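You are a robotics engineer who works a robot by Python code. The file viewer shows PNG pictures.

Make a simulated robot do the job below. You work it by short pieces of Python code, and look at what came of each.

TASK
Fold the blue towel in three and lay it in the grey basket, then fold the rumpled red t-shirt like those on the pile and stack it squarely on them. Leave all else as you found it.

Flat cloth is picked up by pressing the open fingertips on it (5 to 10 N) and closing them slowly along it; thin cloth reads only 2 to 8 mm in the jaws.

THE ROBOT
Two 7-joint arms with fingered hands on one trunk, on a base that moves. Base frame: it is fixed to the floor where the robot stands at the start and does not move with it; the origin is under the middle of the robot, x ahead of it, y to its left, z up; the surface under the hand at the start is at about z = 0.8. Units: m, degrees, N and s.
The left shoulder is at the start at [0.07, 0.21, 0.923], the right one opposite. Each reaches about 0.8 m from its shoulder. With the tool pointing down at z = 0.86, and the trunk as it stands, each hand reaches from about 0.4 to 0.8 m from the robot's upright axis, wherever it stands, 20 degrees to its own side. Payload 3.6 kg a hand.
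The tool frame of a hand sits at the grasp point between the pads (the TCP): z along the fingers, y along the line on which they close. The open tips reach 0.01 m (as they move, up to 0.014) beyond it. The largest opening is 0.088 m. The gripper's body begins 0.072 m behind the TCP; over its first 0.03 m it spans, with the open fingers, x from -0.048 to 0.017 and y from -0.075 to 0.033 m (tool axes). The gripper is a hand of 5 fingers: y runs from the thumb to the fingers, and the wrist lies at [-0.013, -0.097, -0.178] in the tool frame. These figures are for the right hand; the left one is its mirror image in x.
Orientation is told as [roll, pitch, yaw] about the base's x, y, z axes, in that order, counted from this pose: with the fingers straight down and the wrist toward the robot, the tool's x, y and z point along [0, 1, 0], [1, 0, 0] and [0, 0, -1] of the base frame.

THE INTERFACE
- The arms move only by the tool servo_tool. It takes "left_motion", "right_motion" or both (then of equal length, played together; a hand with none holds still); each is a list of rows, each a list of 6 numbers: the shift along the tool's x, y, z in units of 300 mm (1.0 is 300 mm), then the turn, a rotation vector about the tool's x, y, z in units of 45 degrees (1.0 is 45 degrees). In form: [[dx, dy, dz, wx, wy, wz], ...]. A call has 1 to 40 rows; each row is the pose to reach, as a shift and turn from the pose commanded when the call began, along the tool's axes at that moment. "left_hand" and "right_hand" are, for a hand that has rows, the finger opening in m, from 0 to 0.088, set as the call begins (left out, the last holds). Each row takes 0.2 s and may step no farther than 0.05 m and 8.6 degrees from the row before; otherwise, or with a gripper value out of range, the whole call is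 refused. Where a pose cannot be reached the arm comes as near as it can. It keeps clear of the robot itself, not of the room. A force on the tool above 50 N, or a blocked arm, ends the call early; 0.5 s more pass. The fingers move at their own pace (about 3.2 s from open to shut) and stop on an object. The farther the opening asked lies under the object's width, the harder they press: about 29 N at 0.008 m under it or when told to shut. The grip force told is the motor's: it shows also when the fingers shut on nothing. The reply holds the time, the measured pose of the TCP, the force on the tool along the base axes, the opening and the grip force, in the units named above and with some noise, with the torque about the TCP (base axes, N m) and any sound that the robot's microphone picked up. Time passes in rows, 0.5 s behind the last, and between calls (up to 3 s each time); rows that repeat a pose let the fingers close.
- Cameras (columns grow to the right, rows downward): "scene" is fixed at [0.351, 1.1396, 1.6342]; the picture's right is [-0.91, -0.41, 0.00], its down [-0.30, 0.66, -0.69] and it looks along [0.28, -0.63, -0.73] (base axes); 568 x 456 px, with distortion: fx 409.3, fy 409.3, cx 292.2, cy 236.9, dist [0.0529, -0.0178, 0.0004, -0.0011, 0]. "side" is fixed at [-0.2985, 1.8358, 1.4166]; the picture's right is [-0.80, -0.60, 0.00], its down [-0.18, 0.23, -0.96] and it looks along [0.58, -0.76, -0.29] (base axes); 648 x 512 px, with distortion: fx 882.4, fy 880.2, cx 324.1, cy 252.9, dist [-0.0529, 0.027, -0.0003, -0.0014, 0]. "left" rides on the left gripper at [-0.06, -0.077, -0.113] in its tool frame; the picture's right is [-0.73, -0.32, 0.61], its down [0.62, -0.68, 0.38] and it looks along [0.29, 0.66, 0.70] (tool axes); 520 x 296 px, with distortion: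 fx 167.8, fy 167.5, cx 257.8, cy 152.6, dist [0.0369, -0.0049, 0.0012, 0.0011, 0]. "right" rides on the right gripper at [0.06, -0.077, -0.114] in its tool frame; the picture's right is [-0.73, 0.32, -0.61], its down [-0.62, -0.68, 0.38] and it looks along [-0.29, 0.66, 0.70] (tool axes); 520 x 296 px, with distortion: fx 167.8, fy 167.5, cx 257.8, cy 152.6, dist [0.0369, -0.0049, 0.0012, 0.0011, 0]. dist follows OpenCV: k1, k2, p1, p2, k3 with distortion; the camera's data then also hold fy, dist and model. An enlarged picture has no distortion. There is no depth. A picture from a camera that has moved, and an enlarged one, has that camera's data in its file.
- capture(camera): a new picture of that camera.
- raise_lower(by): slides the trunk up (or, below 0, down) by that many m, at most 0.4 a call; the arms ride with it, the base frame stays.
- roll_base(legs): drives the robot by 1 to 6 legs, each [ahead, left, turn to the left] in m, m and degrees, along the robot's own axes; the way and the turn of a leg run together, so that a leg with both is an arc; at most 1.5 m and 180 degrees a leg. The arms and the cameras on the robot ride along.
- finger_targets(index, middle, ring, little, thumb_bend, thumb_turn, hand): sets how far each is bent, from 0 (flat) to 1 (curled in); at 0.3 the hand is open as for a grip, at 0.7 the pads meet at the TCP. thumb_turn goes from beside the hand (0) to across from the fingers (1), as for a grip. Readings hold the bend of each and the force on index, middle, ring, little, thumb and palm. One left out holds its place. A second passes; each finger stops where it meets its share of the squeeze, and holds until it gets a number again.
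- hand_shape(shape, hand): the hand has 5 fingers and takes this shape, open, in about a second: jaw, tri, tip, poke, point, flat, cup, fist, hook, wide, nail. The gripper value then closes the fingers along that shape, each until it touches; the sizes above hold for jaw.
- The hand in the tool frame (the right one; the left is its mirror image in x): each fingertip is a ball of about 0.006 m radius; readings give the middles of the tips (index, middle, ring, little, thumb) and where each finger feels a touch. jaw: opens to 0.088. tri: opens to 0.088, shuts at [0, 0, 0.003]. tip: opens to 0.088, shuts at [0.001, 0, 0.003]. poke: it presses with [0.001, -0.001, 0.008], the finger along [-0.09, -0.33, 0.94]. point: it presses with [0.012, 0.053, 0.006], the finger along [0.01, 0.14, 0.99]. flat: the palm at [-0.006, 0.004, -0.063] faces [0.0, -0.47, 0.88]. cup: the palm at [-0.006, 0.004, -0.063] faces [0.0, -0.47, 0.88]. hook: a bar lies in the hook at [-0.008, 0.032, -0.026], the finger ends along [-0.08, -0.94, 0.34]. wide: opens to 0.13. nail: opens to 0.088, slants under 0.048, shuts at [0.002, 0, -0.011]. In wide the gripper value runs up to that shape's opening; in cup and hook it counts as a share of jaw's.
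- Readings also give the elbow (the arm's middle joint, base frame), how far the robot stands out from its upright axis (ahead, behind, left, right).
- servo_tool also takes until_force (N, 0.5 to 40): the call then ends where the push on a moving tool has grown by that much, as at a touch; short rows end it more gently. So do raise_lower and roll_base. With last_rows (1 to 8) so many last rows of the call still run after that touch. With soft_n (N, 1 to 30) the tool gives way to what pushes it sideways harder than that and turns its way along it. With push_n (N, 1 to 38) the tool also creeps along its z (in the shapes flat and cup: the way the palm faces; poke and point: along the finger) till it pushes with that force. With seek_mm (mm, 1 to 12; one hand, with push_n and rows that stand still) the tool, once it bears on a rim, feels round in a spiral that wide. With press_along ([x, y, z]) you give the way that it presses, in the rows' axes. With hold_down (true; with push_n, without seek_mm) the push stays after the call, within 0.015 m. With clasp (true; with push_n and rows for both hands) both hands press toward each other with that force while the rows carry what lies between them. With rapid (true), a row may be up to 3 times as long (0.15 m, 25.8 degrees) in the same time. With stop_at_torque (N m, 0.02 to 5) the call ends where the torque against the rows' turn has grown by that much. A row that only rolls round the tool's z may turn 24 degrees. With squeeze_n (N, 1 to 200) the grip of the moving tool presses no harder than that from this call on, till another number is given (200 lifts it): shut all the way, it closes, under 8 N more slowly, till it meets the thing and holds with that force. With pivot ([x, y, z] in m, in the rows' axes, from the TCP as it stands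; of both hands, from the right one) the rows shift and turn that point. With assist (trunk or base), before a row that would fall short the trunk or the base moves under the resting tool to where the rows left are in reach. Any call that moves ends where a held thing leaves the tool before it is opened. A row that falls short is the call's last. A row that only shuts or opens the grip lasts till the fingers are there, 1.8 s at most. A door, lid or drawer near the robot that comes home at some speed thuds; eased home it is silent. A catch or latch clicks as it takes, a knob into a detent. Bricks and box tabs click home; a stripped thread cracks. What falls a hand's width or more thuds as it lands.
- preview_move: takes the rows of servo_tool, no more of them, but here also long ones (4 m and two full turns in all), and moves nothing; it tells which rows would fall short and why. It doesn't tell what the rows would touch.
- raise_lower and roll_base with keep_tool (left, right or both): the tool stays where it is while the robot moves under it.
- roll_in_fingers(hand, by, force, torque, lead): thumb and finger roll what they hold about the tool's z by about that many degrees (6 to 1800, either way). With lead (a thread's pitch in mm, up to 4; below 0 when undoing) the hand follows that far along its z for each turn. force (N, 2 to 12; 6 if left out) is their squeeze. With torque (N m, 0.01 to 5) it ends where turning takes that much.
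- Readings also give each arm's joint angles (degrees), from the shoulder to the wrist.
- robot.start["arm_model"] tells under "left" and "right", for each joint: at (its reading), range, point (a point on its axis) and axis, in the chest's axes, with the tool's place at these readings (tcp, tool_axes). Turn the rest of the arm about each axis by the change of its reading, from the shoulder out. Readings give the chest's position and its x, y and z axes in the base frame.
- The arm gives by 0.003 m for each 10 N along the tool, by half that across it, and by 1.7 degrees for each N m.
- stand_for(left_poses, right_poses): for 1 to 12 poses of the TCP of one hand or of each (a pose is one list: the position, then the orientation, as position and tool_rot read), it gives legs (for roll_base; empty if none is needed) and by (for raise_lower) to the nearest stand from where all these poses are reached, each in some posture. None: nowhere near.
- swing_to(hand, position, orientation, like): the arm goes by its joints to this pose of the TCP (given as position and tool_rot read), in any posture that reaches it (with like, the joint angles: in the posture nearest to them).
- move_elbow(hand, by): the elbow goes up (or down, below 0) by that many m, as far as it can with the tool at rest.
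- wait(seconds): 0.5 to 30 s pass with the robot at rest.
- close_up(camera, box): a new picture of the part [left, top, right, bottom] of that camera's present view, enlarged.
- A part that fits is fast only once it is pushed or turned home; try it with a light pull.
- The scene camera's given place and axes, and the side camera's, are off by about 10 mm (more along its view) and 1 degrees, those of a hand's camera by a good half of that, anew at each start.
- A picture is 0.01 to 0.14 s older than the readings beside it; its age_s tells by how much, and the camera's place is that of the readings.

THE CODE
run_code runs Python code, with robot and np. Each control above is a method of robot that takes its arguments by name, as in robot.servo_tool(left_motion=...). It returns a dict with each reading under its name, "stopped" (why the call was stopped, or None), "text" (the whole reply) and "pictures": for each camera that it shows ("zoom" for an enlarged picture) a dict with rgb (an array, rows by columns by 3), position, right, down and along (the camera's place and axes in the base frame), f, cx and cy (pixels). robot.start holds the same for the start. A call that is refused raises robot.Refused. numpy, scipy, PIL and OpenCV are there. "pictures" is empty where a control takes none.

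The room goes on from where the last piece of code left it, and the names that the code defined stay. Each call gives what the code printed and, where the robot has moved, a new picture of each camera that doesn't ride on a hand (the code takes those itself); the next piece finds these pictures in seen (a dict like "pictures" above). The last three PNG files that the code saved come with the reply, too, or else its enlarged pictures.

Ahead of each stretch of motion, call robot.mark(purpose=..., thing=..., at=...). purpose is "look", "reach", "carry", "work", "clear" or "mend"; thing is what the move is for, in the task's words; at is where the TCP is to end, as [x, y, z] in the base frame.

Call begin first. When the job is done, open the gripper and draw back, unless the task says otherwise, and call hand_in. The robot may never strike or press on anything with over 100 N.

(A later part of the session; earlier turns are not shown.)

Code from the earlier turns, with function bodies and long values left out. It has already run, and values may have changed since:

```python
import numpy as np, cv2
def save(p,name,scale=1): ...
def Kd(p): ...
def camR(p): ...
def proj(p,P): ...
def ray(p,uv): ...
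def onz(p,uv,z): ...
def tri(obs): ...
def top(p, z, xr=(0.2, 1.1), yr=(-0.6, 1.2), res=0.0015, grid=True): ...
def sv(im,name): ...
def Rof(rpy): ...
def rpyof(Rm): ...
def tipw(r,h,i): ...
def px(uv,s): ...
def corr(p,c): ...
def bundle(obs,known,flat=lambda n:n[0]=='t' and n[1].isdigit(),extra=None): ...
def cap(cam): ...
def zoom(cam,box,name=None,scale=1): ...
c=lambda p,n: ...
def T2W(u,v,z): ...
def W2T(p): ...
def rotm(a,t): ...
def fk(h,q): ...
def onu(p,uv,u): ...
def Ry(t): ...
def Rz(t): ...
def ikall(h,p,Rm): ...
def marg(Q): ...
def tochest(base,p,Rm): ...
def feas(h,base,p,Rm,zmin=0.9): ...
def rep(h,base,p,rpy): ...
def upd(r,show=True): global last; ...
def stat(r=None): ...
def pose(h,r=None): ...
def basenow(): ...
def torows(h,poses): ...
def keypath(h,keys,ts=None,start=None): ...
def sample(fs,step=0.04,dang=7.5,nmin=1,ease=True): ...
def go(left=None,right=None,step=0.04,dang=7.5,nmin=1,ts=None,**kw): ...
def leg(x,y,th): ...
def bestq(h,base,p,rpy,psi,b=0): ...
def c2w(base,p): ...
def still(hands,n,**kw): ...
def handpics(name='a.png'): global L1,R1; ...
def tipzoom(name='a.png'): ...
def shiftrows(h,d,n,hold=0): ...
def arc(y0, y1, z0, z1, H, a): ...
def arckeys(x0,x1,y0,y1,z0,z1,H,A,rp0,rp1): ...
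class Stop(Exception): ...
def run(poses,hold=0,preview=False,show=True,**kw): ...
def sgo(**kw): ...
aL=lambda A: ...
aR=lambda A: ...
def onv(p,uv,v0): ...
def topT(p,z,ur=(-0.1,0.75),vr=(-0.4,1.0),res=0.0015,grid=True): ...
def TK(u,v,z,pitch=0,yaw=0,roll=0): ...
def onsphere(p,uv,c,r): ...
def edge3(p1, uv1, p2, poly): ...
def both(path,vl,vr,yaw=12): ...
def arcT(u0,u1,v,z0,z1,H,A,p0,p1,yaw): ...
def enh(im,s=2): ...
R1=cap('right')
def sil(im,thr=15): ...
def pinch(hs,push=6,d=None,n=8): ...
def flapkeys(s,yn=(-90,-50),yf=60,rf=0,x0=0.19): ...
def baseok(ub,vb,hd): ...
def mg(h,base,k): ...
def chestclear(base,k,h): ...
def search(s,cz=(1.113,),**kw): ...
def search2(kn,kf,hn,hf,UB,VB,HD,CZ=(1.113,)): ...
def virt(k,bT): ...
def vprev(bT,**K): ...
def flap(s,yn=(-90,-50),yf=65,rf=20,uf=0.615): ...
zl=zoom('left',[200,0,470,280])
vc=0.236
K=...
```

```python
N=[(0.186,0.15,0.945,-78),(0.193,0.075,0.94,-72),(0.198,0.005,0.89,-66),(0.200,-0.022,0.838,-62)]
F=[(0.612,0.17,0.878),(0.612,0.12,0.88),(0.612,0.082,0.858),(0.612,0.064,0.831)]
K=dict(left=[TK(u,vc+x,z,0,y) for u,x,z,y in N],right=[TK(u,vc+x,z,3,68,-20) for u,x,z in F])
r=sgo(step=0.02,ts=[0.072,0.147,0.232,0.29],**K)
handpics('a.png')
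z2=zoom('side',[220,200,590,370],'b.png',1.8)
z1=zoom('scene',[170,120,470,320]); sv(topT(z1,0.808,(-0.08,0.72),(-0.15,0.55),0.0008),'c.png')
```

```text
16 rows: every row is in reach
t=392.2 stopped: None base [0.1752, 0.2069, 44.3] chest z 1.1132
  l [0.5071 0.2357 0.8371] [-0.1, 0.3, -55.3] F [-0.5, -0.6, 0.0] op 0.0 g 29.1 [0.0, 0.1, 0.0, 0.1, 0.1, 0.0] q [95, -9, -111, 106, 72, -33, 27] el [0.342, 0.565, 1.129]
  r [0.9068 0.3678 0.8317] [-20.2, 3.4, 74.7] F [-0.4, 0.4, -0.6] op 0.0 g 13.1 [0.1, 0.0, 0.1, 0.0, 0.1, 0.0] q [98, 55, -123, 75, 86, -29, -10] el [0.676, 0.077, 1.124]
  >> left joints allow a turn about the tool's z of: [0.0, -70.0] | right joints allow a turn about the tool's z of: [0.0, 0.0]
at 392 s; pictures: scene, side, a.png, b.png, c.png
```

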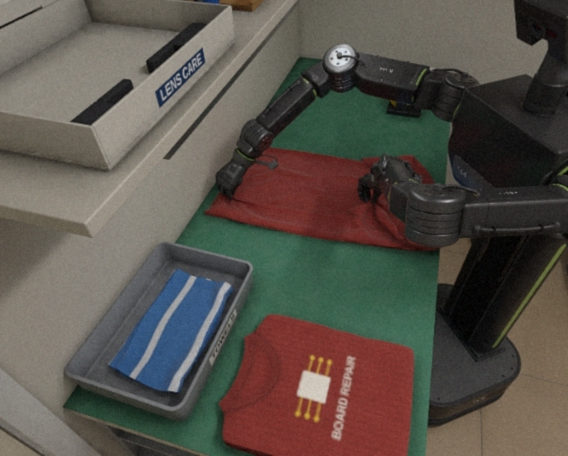

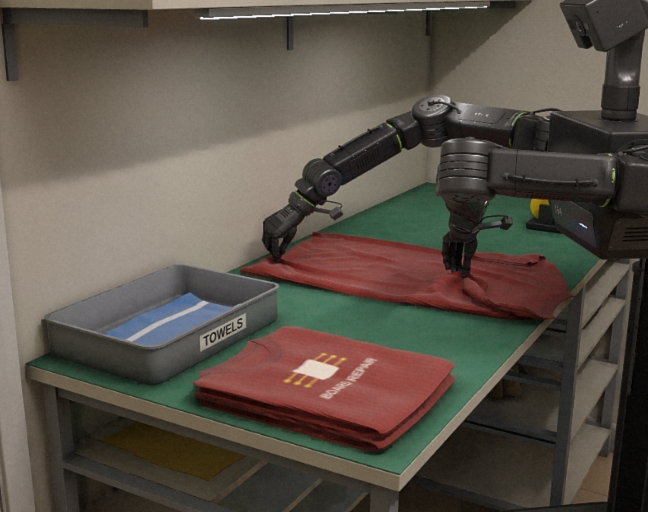

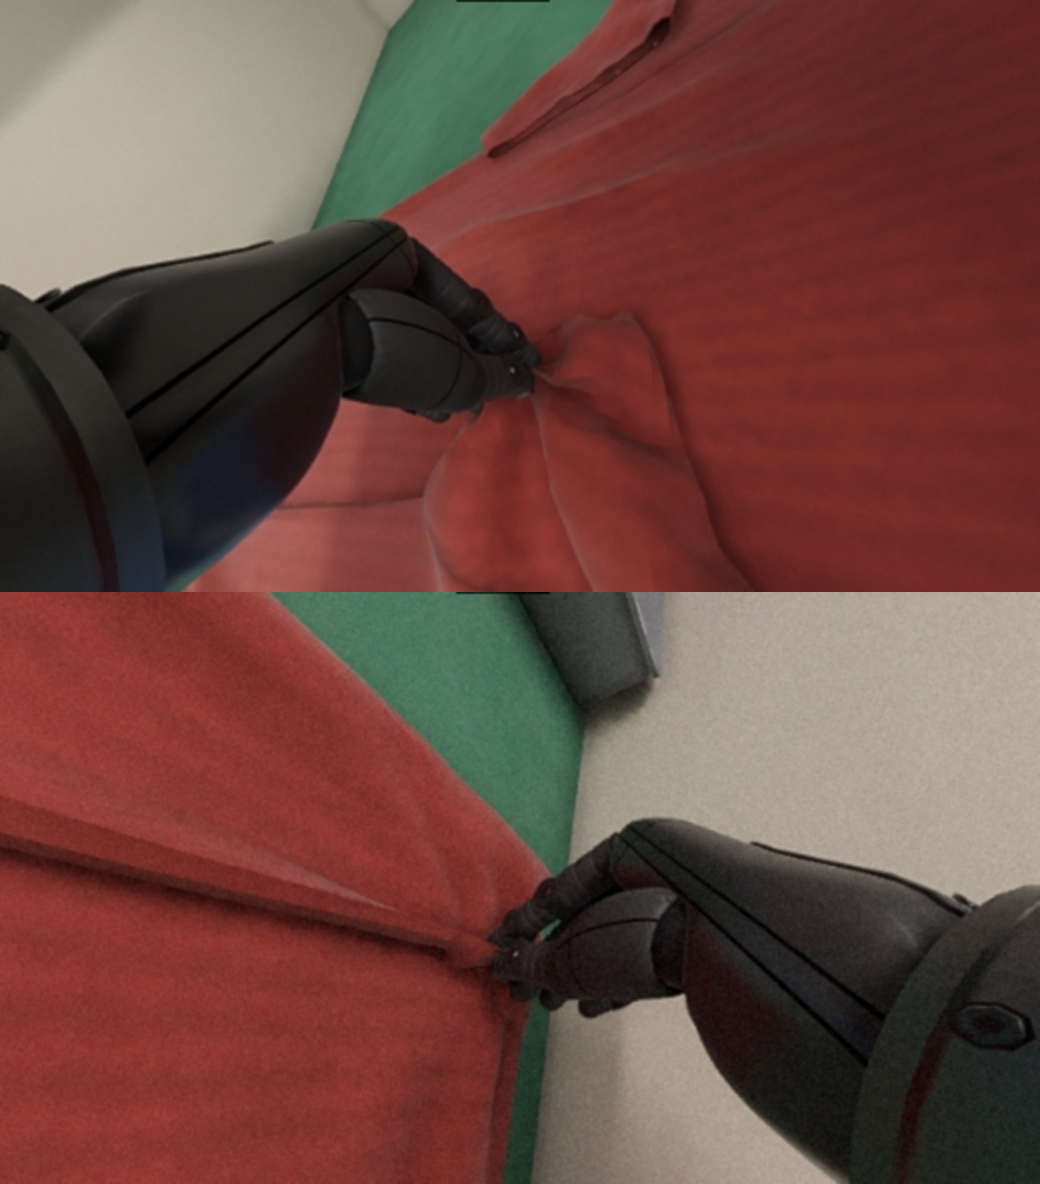

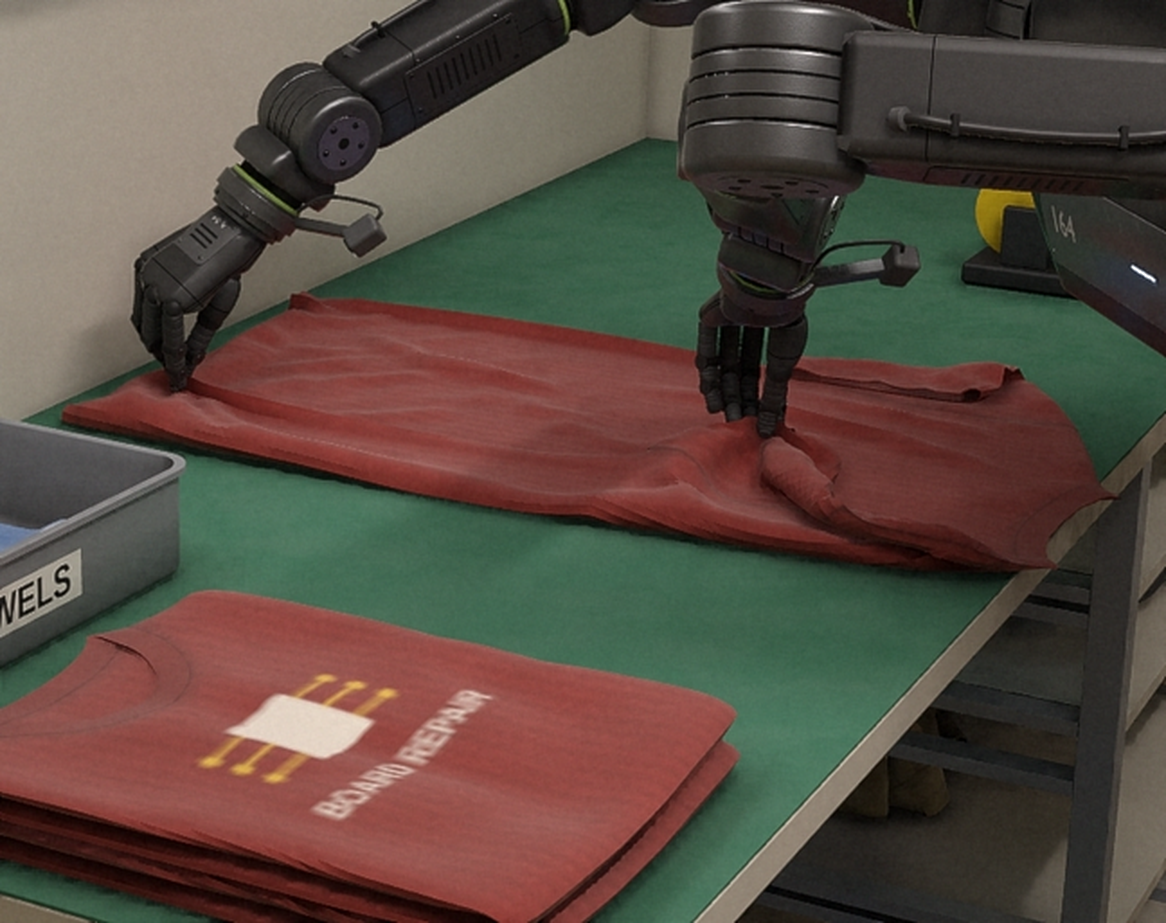

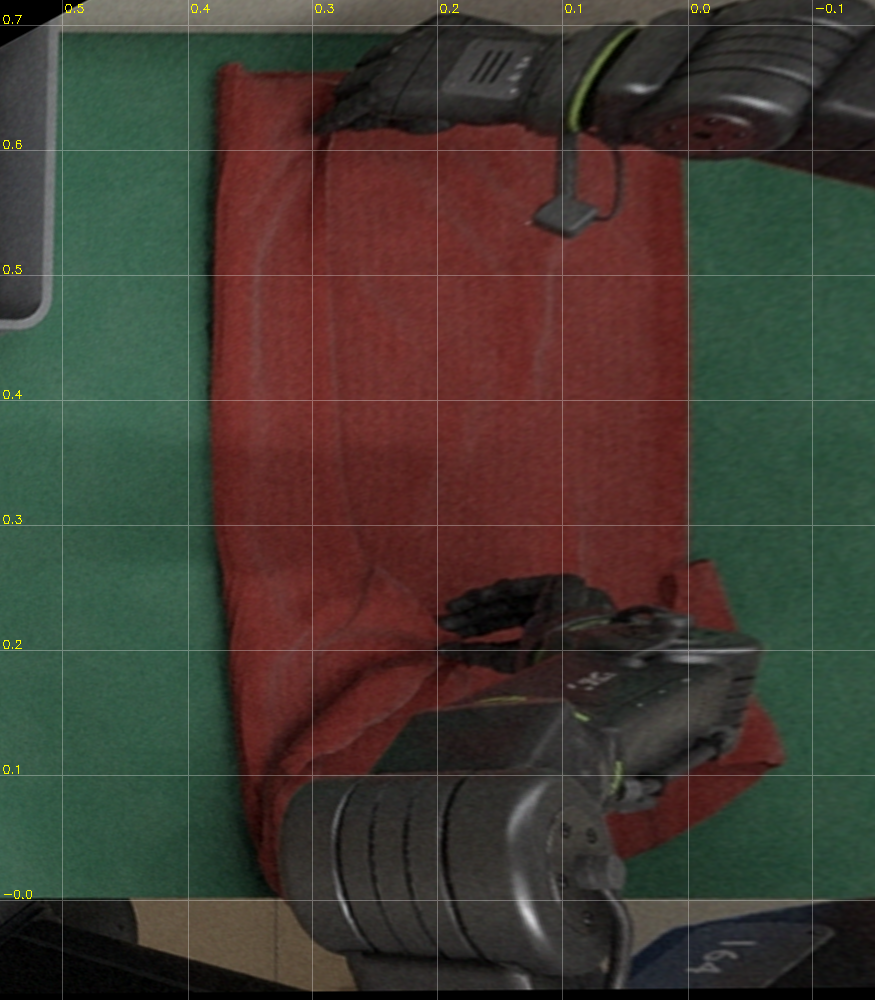

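```python
z2=zoom('side',[400,250,590,340],'b.png',1.9)
sv(topT(z2,0.806,(-0.06,0.36),(0.1,0.48),0.0005),'a.png')
z1=zoom('scene',[330,170,460,270],'c.png',1.7)
```

```text
at 392 s; pictures: b.png, a.png, c.png
```

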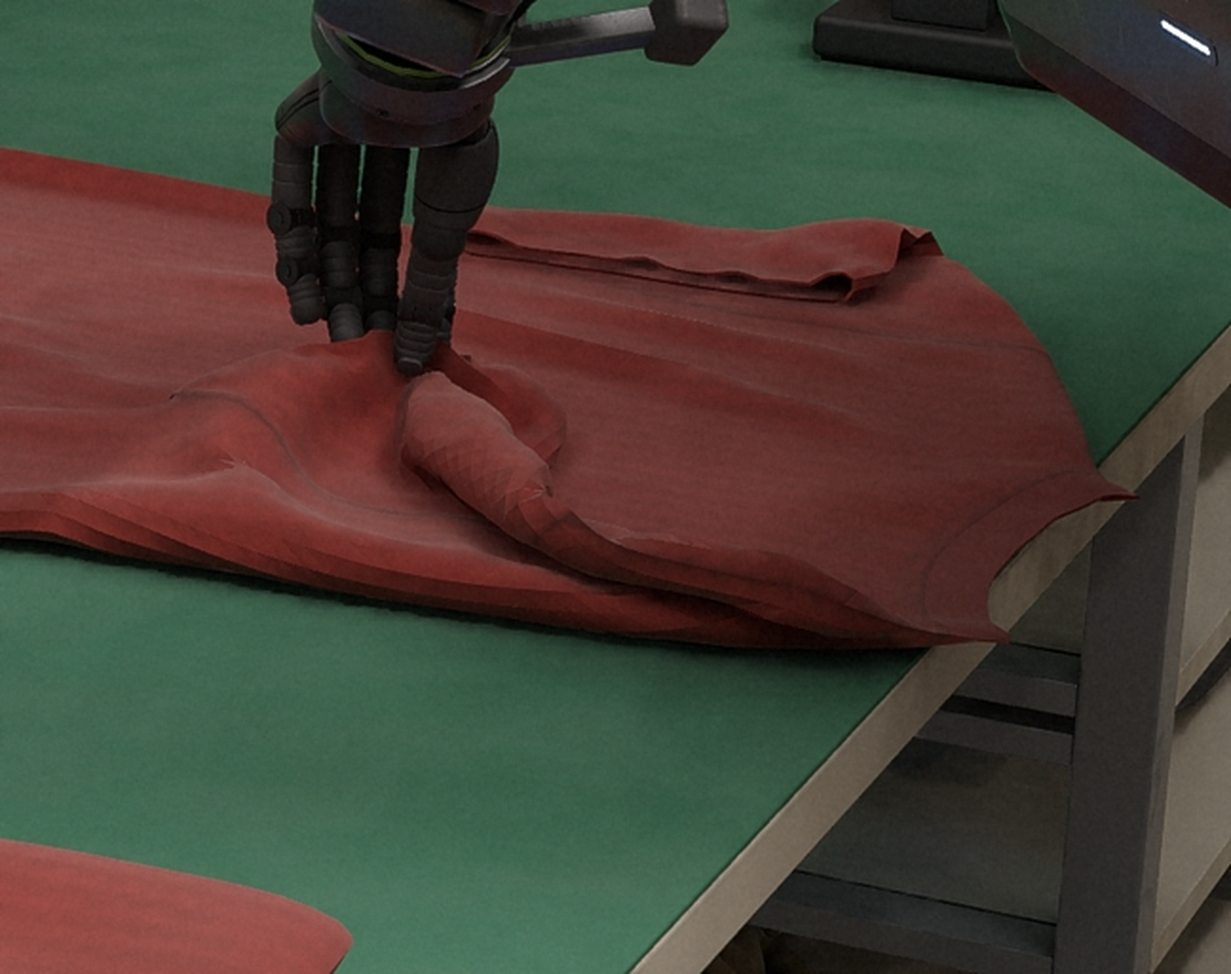

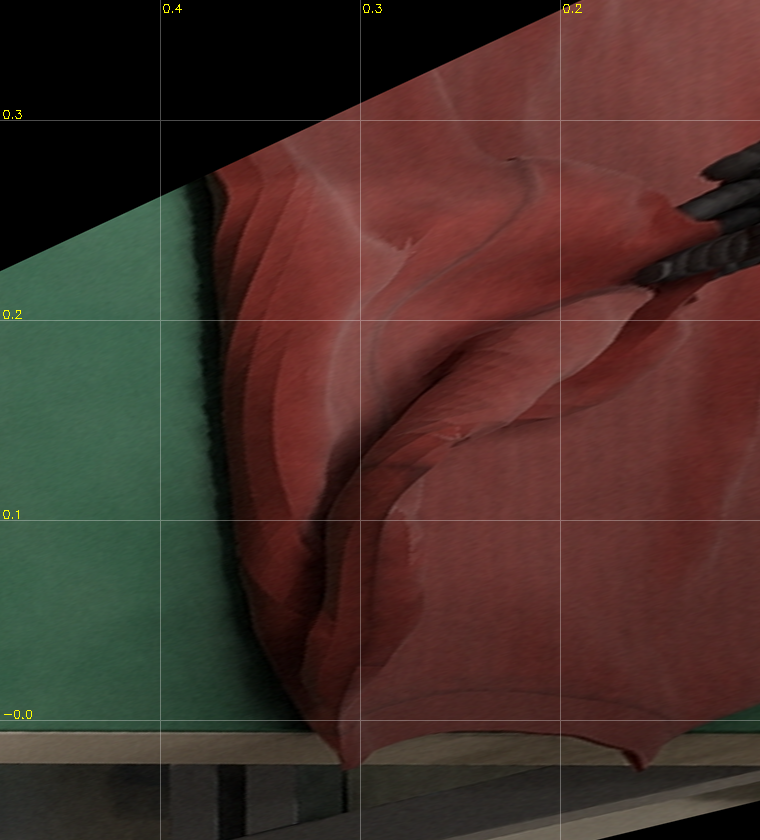

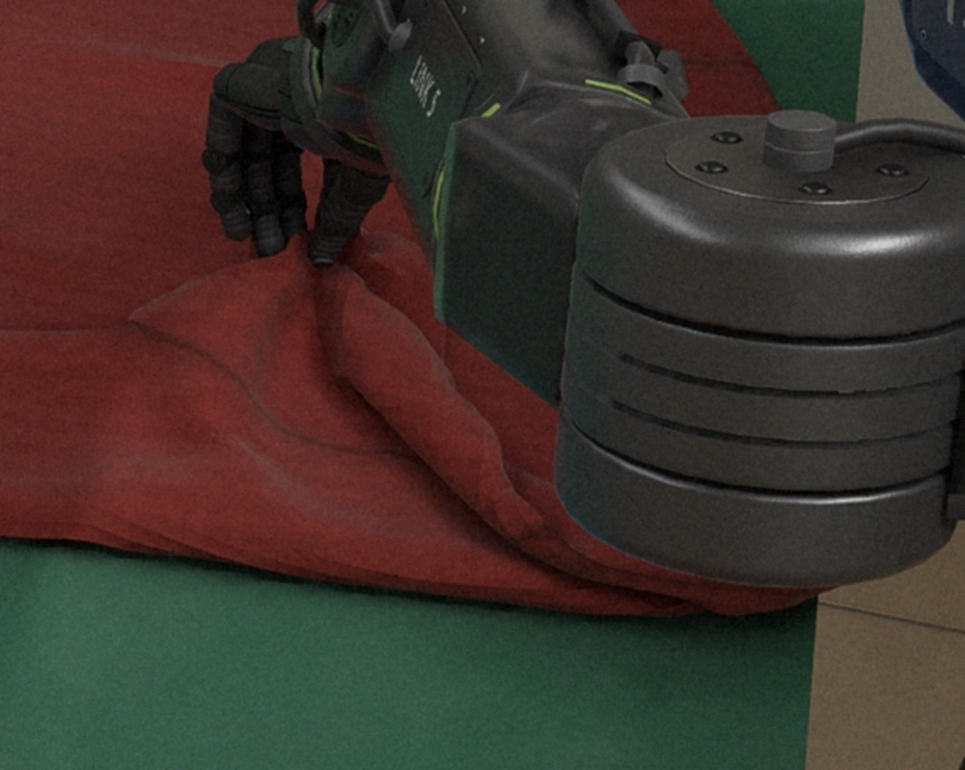

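```python
N=[(0.192,0.02,0.89,-68),(0.182,0.13,0.915,-78),(0.178,0.22,0.885,-88),(0.182,0.265,0.855,-95)]
F=[(0.612,0.08,0.856),(0.612,0.125,0.878),(0.612,0.17,0.875),(0.612,0.19,0.862)]
K=dict(left=[TK(u,vc+x,z,0,y) for u,x,z,y in N],right=[TK(u,vc+x,z,3,68,-20) for u,x,z in F])
robot.mark(purpose='mend',thing='left side of the red t-shirt',at=[float(x) for x in K['left'][-1][0]])
r=sgo(step=0.025,ts=[0.067,0.18,0.275,0.33],**K)
handpics('a.png')
z2=zoom('side',[370,250,590,360],'b.png',1.8)
```

```text
15 rows: every row is in reach
t=395.9 stopped: None base [0.1752, 0.2068, 44.3] chest z 1.1112
  l [0.4556 0.5186 0.8547] [0.3, -0.4, -88.1] F [-0.6, -1.5, 0.1] op 0.0 g 28.6 [0.1, 0.0, 0.0, 0.0, 0.1, 0.0] q [84, 30, -96, 96, 120, -69, -76] el [0.184, 0.697, 1.078]
  r [0.8916 0.4953 0.8626] [-20.2, 2.8, 74.7] F [-0.6, 0.1, -0.9] op 0.0 g 13.6 [0.1, 0.1, 0.1, 0.1, 0.0, 0.1] q [96, 35, -118, 58, 91, -35, -8] el [0.668, 0.183, 1.124]
  >> left joints allow a turn about the tool's z of: [90.0, -240.0] | right joints allow a turn about the tool's z of: [0.0, -30.0]
at 396 s; pictures: scene, side, a.png, b.png
```

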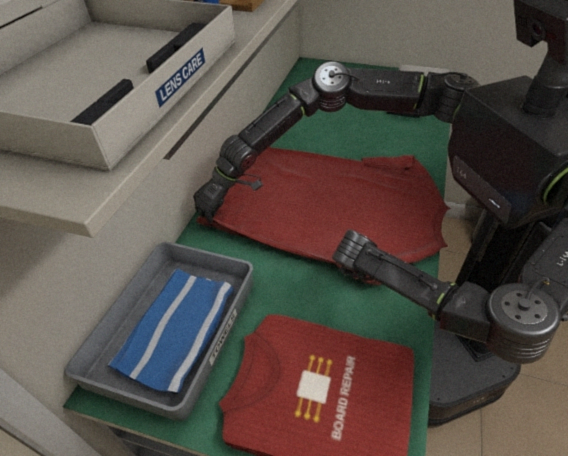

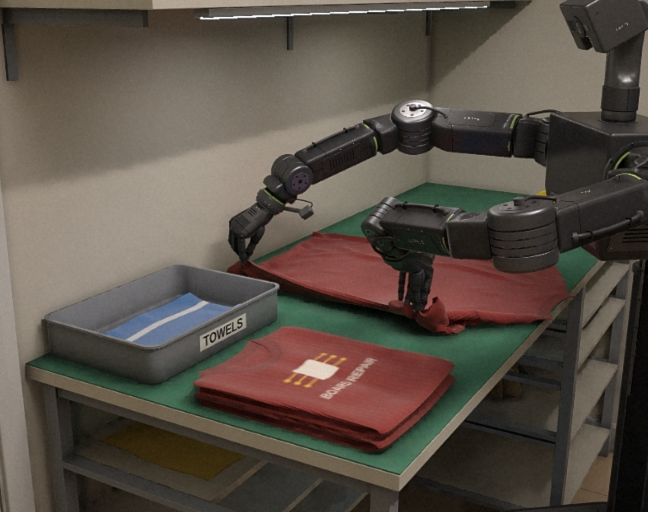

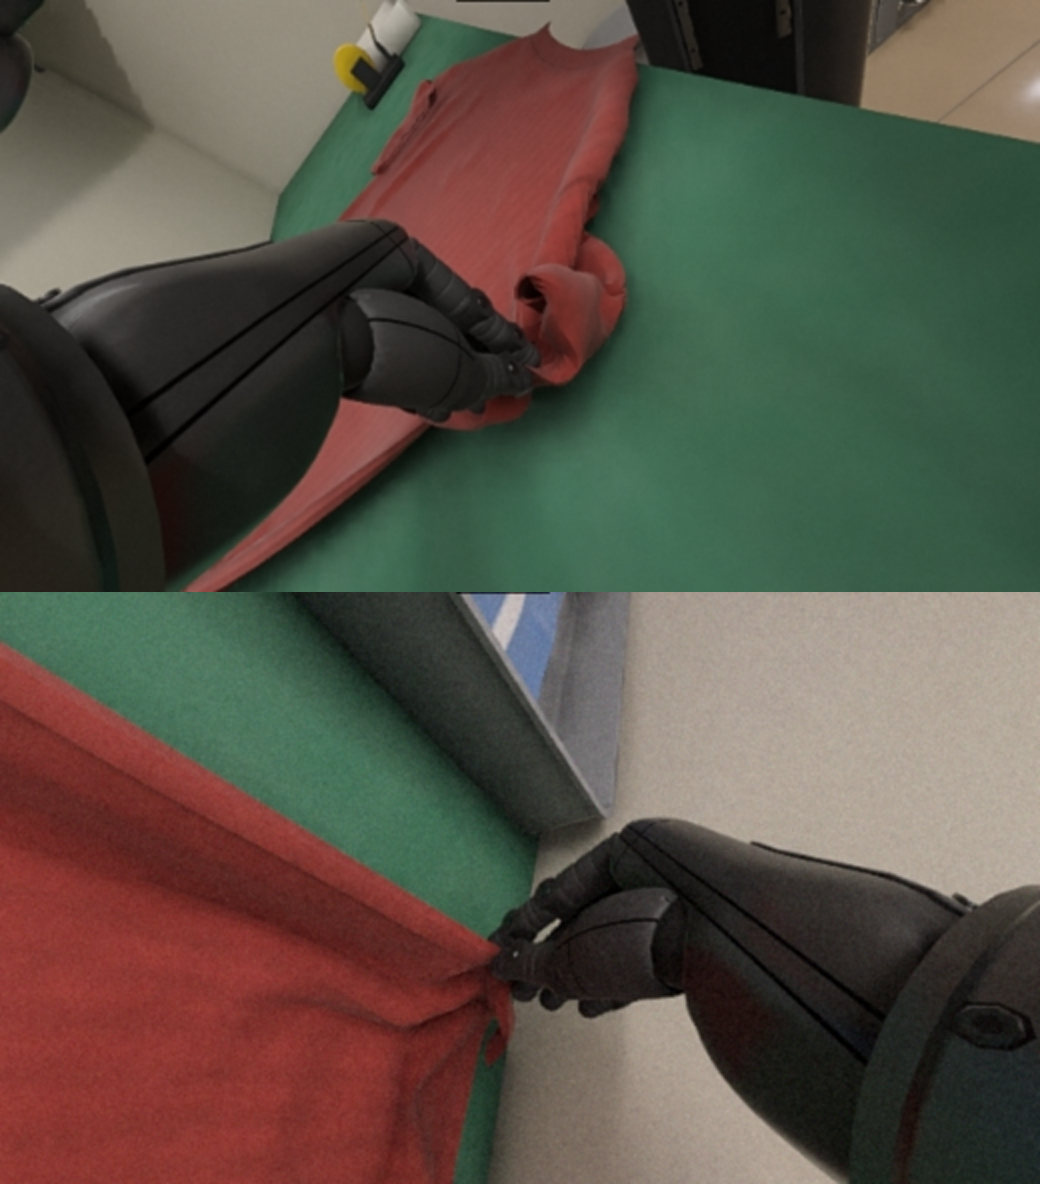

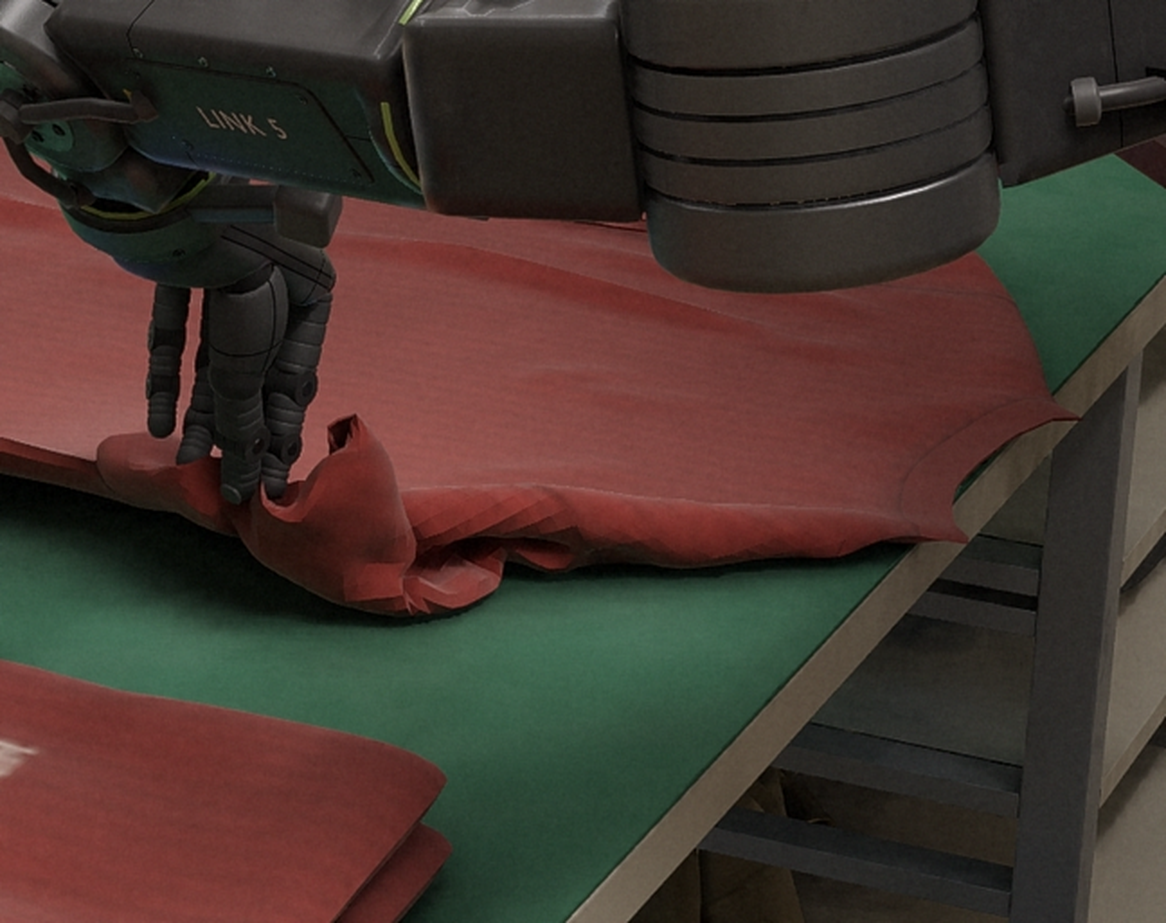

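```python
K=dict(left=[TK(0.18,vc+0.295,0.842,0,-95),TK(0.178,vc+0.315,0.824,0,-95)],right=[TK(0.612,vc+0.205,0.85,3,68,-20),TK(0.612,vc+0.216,0.835,3,68,-20)])
robot.mark(purpose='mend',thing='left sleeve of the red t-shirt',at=[float(x) for x in K['left'][-1][0]])
r=sgo(step=0.016,ts=[1,2],show=False,**K)
r=run({'left':shiftrows('left',[0,0,0.003],6,0)},left_hand=0.046,show=False)
r=sgo(left=[TK(0.176,vc+0.315,0.86,0,-95),TK(0.15,vc+0.31,0.885,0,-95)],step=0.02)
zl=zoom('left',[200,0,470,280],'a.png',2.2)
z2=zoom('side',[370,260,590,370],'b.png',1.8)
sv(topT(zl,0.808,(-0.05,0.33),(0.22,0.66),0.0005),'c.png')
```

```text
5 rows: every row is in reach
5 rows: every row is in reach
t=401.4 stopped: None base [0.1752, 0.2069, 44.3] chest z 1.1147
  l [0.4191 0.5597 0.8851] [0.1, 0.2, -88.2] F [-0.2, -0.4, -0.3] op 0.0456 g 0.0 [0.0, 0.1, 0.0, 0.1, 0.0, 0.1] q [90, 39, -99, 100, 125, -71, -80] el [0.142, 0.711, 1.111]
  r [0.8892 0.5207 0.8348] [-20.0, 2.9, 74.7] F [-1.0, -0.4, -0.4] op 0.0 g 13.0 [0.0, 0.0, 0.1, 0.0, 0.1, 0.0] q [90, 29, -116, 49, 93, -33, -11] el [0.658, 0.216, 1.101]
  >> left joints allow a turn about the tool's z of: [90.0, -240.0]
at 401 s; pictures: scene, side, a.png, b.png, c.png
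```

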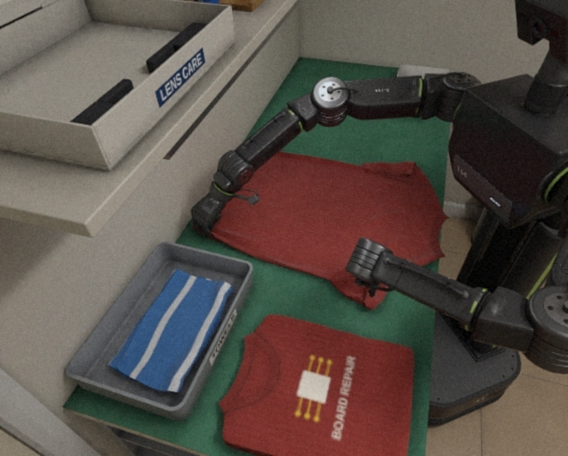

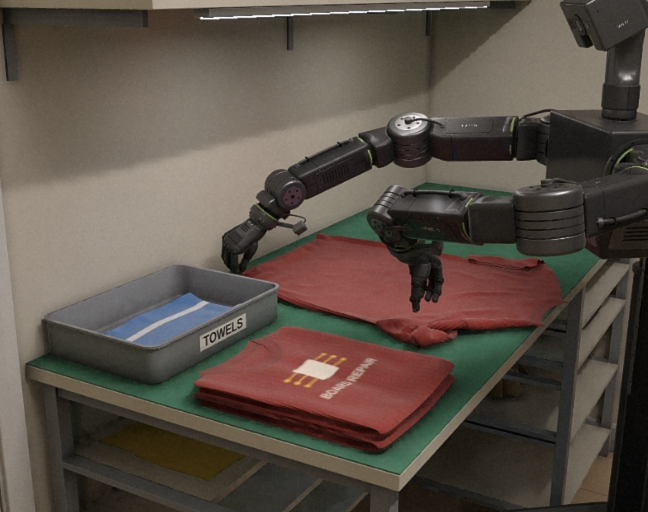

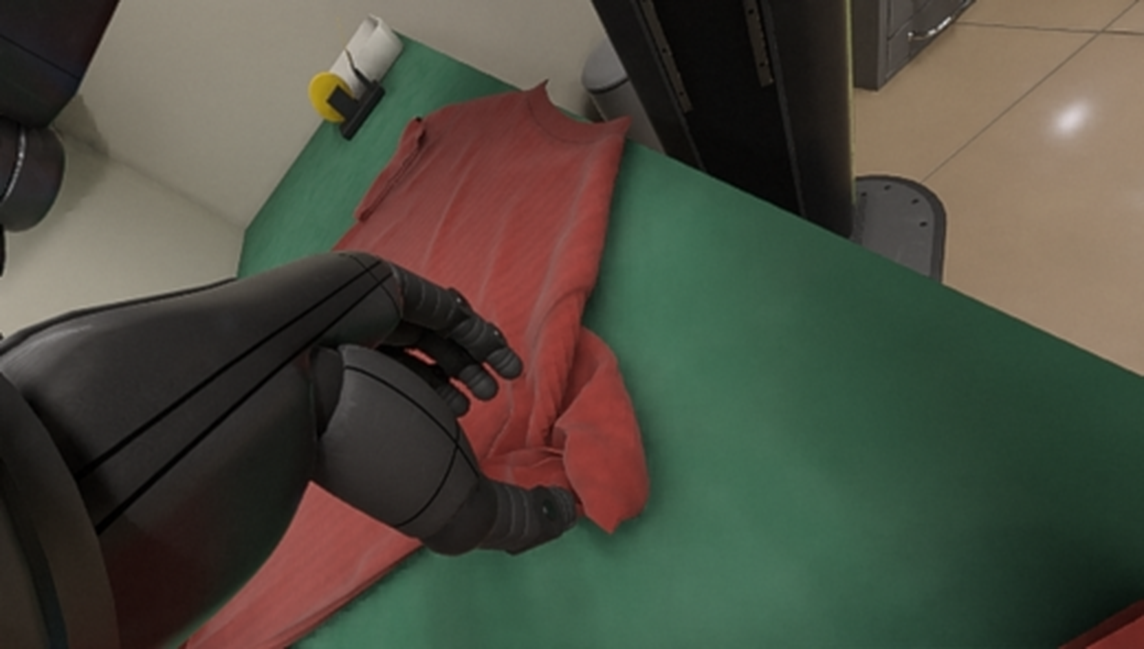

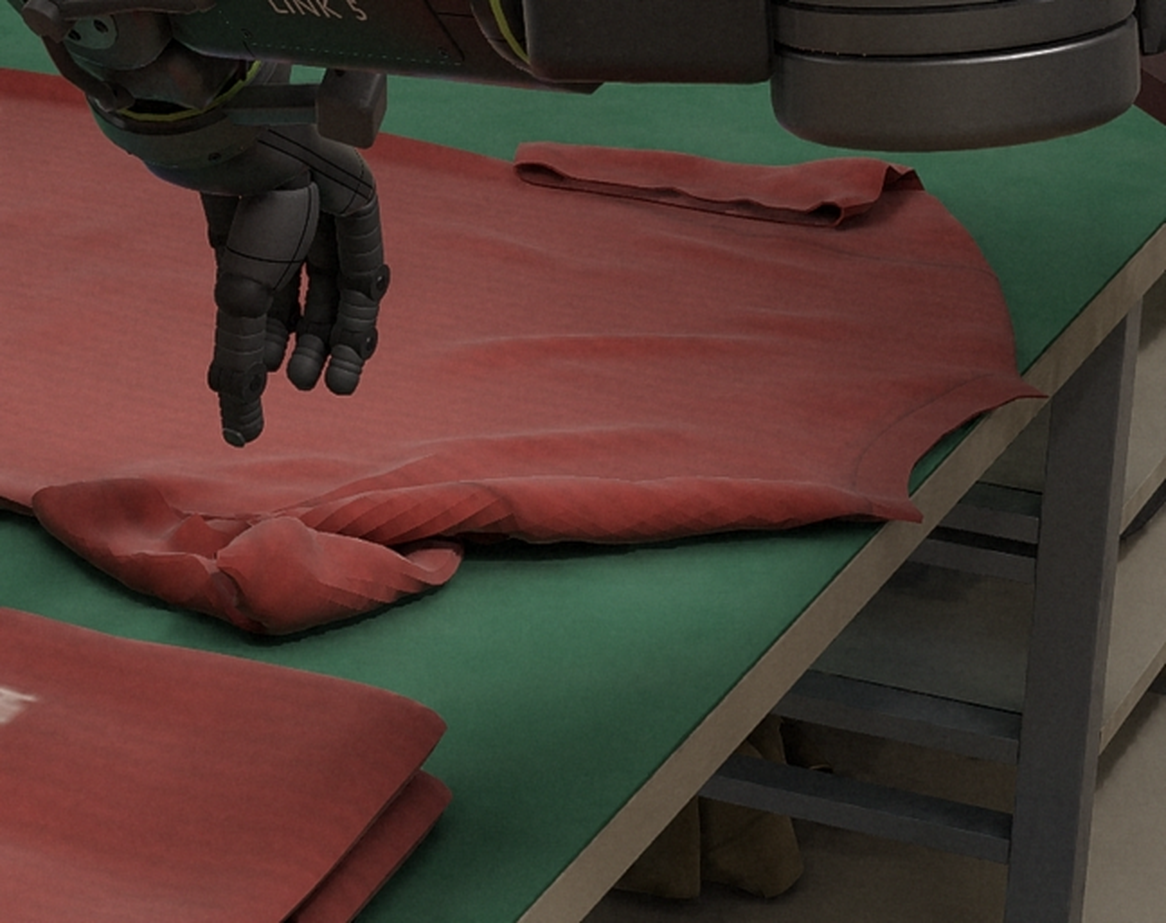

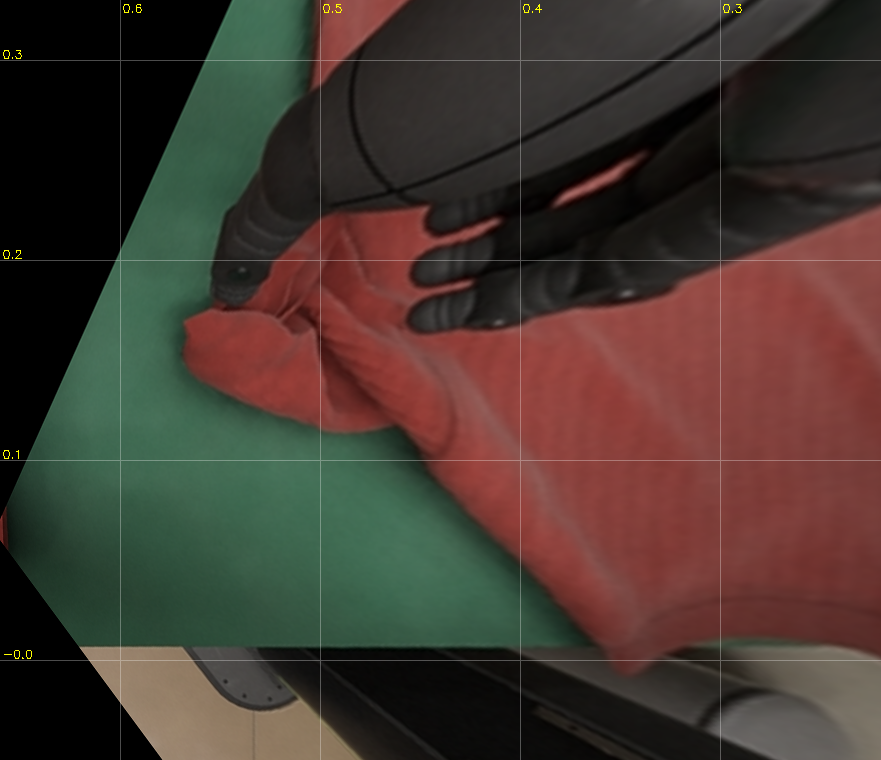

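```python
zl=zoom('left',[290,125,400,235],'a.png',2.2)
z2=zoom('side',[370,305,470,355],'b.png',1.8)
z1=zoom('scene',[330,265,400,320],'c.png',1.6)
```

```text
at 401 s; pictures: a.png, b.png, c.png
```

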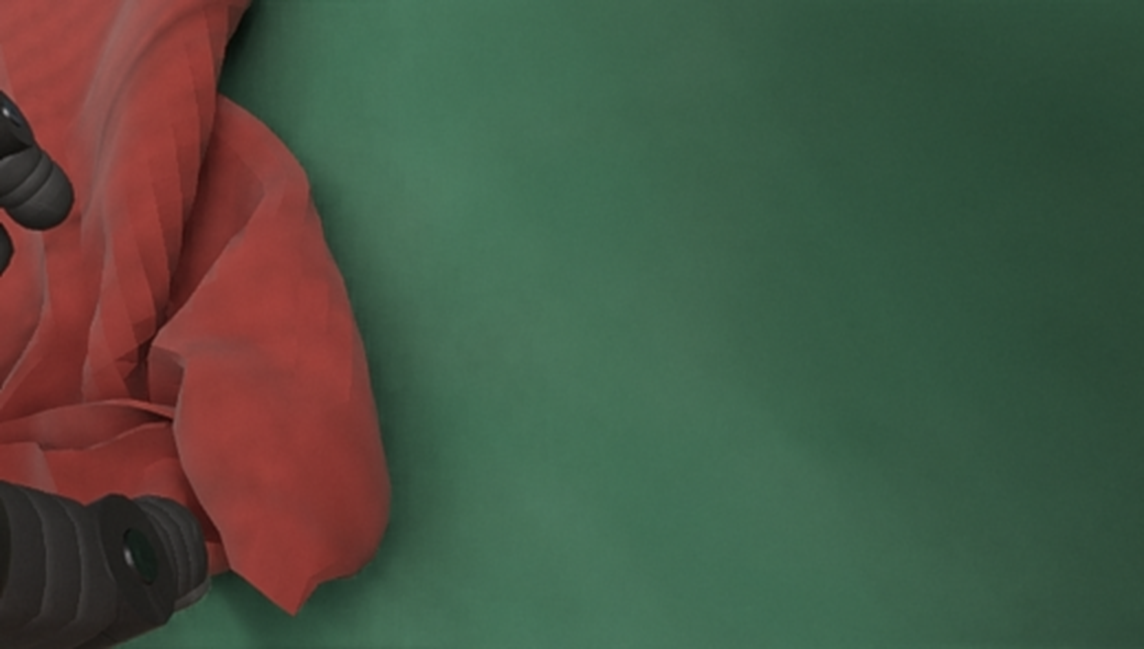

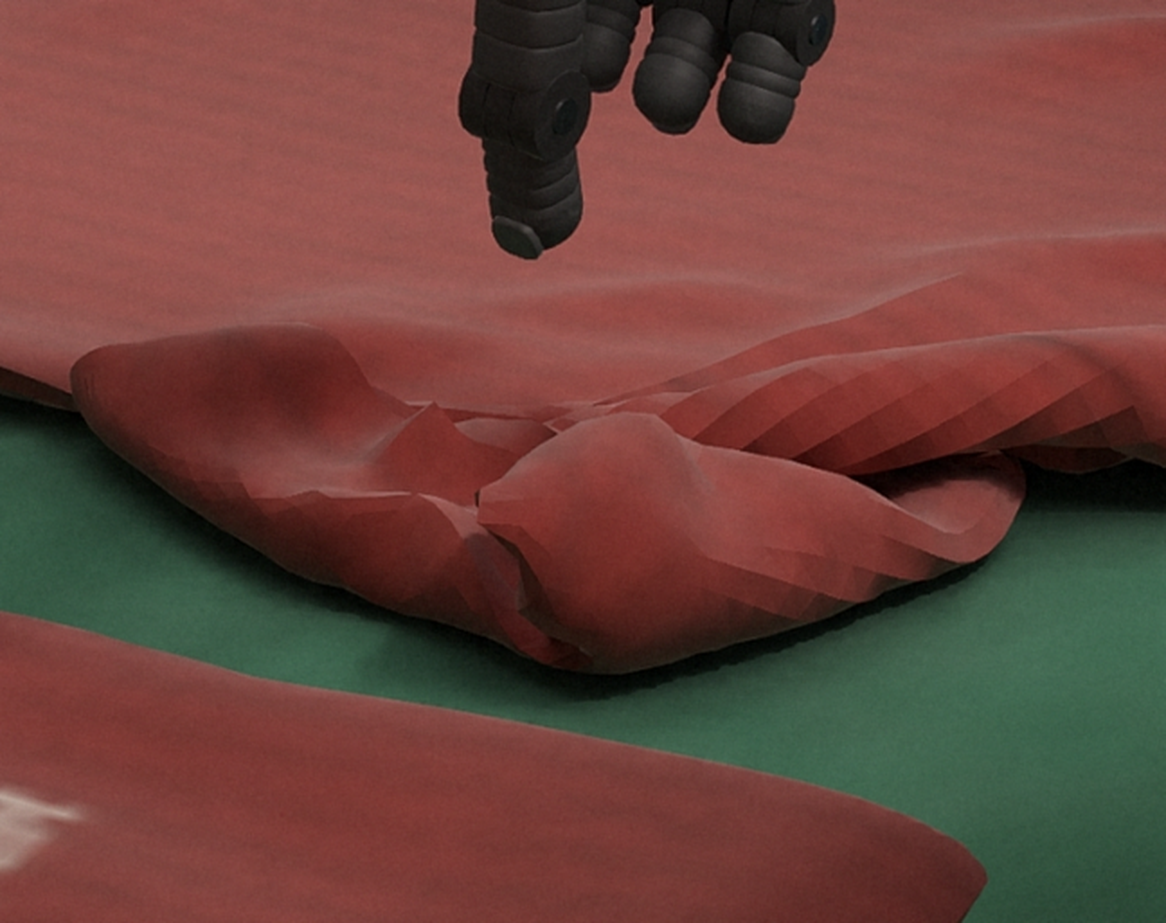

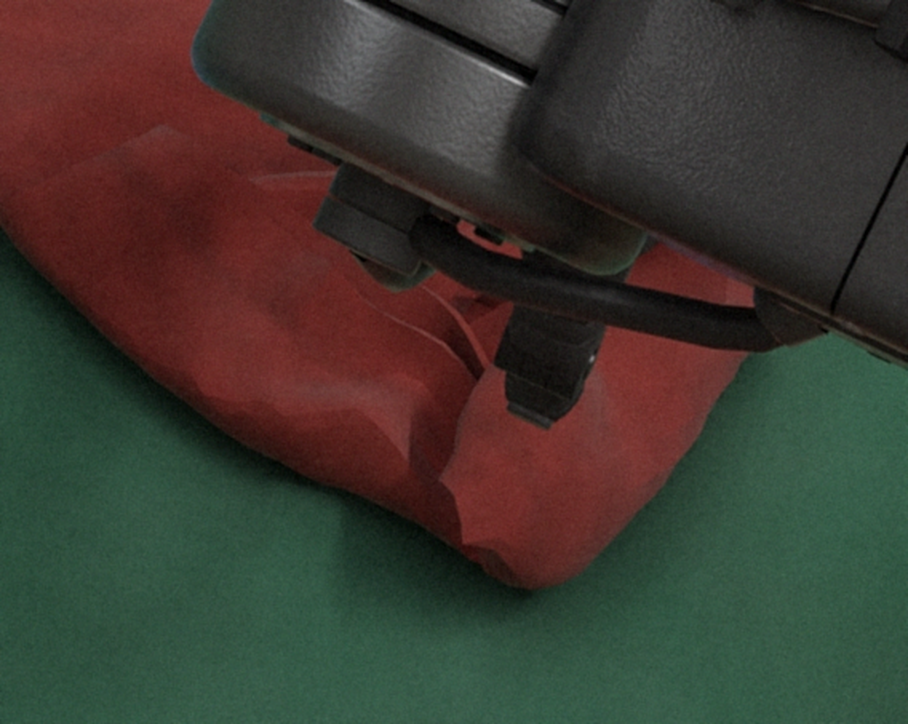

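```python
o=tri([(zl,px((295,612),2.2)),(z2,px((478,495),1.8)),(z1,px((441,478),1.6))]); print('outer tip',W2T(o[0]),o[1])
for b in[(640,415),(700,445),(600,415)]:
    o=tri([(zl,px((150,345),2.2)),(z2,px(b,1.8))]); print('corner',b,W2T(o[0]),o[1])
o=tri([(zl,px((185,362),2.2)),(z2,px((650,417),1.8))]); print('corner2',W2T(o[0]),o[1])
o=tri([(zl,px((263,190),2.2)),(z2,px((950,530),1.8))]); print('fold',W2T(o[0]),o[1])
for z in(0.815,0.825,0.835): print(z,[np.round(W2T(onz(zl,px(uv,2.2),z))[0],3).tolist() for uv in[(150,345),(210,265),(280,400),(385,500),(175,300)]])
```

```text
outer tip [0.162  0.5722 0.8327] [array([-10.6,  -5.8]), array([-3.3, -2.3]), array([ 6.1, 15.6])]
corner (640, 415) [0.1596 0.5157 0.8261] [array([ 0.8, -1.1]), array([-2.6, -0.2])]
corner (700, 445) [0.1565 0.5114 0.8213] [array([ 7.1, -9.7]), array([-20.2,  -3.6])]
corner (600, 415) [0.1631 0.5157 0.8249] [array([-3.1,  4.3]), array([8.2, 1.8])]
corner2 [0.1534 0.527  0.8309] [array([ 0.9, -1.3]), array([-2.9, -0.2])]
fold [0.1215 0.4889 0.8047] [array([ 2.9, -7.2]), array([-14.6,   1.9])]
0.815 [[0.164, 0.509, 0.815], [0.143, 0.504, 0.815], [0.147, 0.538, 0.815], [0.141, 0.565, 0.815], [0.154, 0.504, 0.815]]
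0.825 [[0.161, 0.515, 0.825], [0.14, 0.51, 0.825], [0.144, 0.543, 0.825], [0.139, 0.568, 0.825], [0.151, 0.511, 0.825]]
0.835 [[0.157, 0.522, 0.835], [0.138, 0.517, 0.835], [0.141, 0.548, 0.835], [0.136, 0.572, 0.835], [0.148, 0.518, 0.835]]
at 401 s; pictures: none, as the robot has not moved
```

```python
robot.mark(purpose='mend',thing='left sleeve of the red t-shirt',at=[float(x) for x in T2W(0.143,0.532,0.815)])
r=sgo(left=[TK(0.143,0.533,0.85,0,-92),TK(0.143,0.533,0.819,0,-92)],step=0.018,left_hand=0.037,show=False)
pinch(['left'],push=4,n=7)
zl=zoom('left',[190,100,400,290],'c.png',1.8)
robot.mark(purpose='mend',thing='left sleeve of the red t-shirt',at=[float(x) for x in T2W(0.11,0.60,0.875)])
r=sgo(left=[TK(0.138,0.538,0.85,0,-92),TK(0.115,0.57,0.88,0,-92),TK(0.105,0.595,0.875,0,-92)],step=0.016)
zl=zoom('left',[200,0,470,280],'a.png',2.2)
z2=zoom('side',[370,260,590,370],'b.png',1.8)
```

```text
5 rows: every row is in reach
t=407.9 stopped: None base [0.1752, 0.2069, 44.3] chest z 1.1134
  l [0.4137 0.5464 0.812 ] [-0.1, 0.1, -85.2] F [-0.5, -0.3, 4.0] op 0.0 g 29.1 [0.1, 0.0, 0.0, 0.1, 0.0, 0.0] q [83, 38, -103, 100, 119, -62, -80] el [0.144, 0.709, 1.077]
  r [0.8892 0.5206 0.8349] [-20.0, 2.9, 74.7] F [-1.1, -0.1, -0.7] op 0.0 g 13.0 [0.0, 0.0, 0.1, 0.0, 0.0, 0.1] q [90, 29, -116, 49, 93, -33, -11] el [0.658, 0.216, 1.1]
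  >> left_mean force: [-0.59, -0.3, 3.87] | right_mean force: [-0.96, 0.02, -0.47] | left joints allow a turn about the tool's z of: [120.0, -50.0]
9 rows: every row is in reach
t=410.5 stopped: None base [0.1752, 0.2068, 44.3] chest z 1.1143
  l [0.3692 0.6029 0.874 ] [-0.1, 0.0, -85.3] F [1.3, -1.6, -0.8] op 0.0 g 28.6 [0.0, 0.0, 0.0, 0.0, 0.1, 0.1] q [89, 50, -99, 103, 124, -74, -84] el [0.084, 0.718, 1.105]
  r [0.889  0.5208 0.8349] [-20.0, 2.9, 74.7] F [-2.1, 0.1, -0.5] op 0.0 g 12.7 [0.0, 0.0, 0.0, 0.0, 0.1, 0.0] q [90, 29, -116, 49, 93, -33, -11] el [0.658, 0.216, 1.1011]
  >> left joints allow a turn about the tool's z of: [100.0, -230.0]
at 411 s; pictures: scene, side, c.png, a.png, b.png
```

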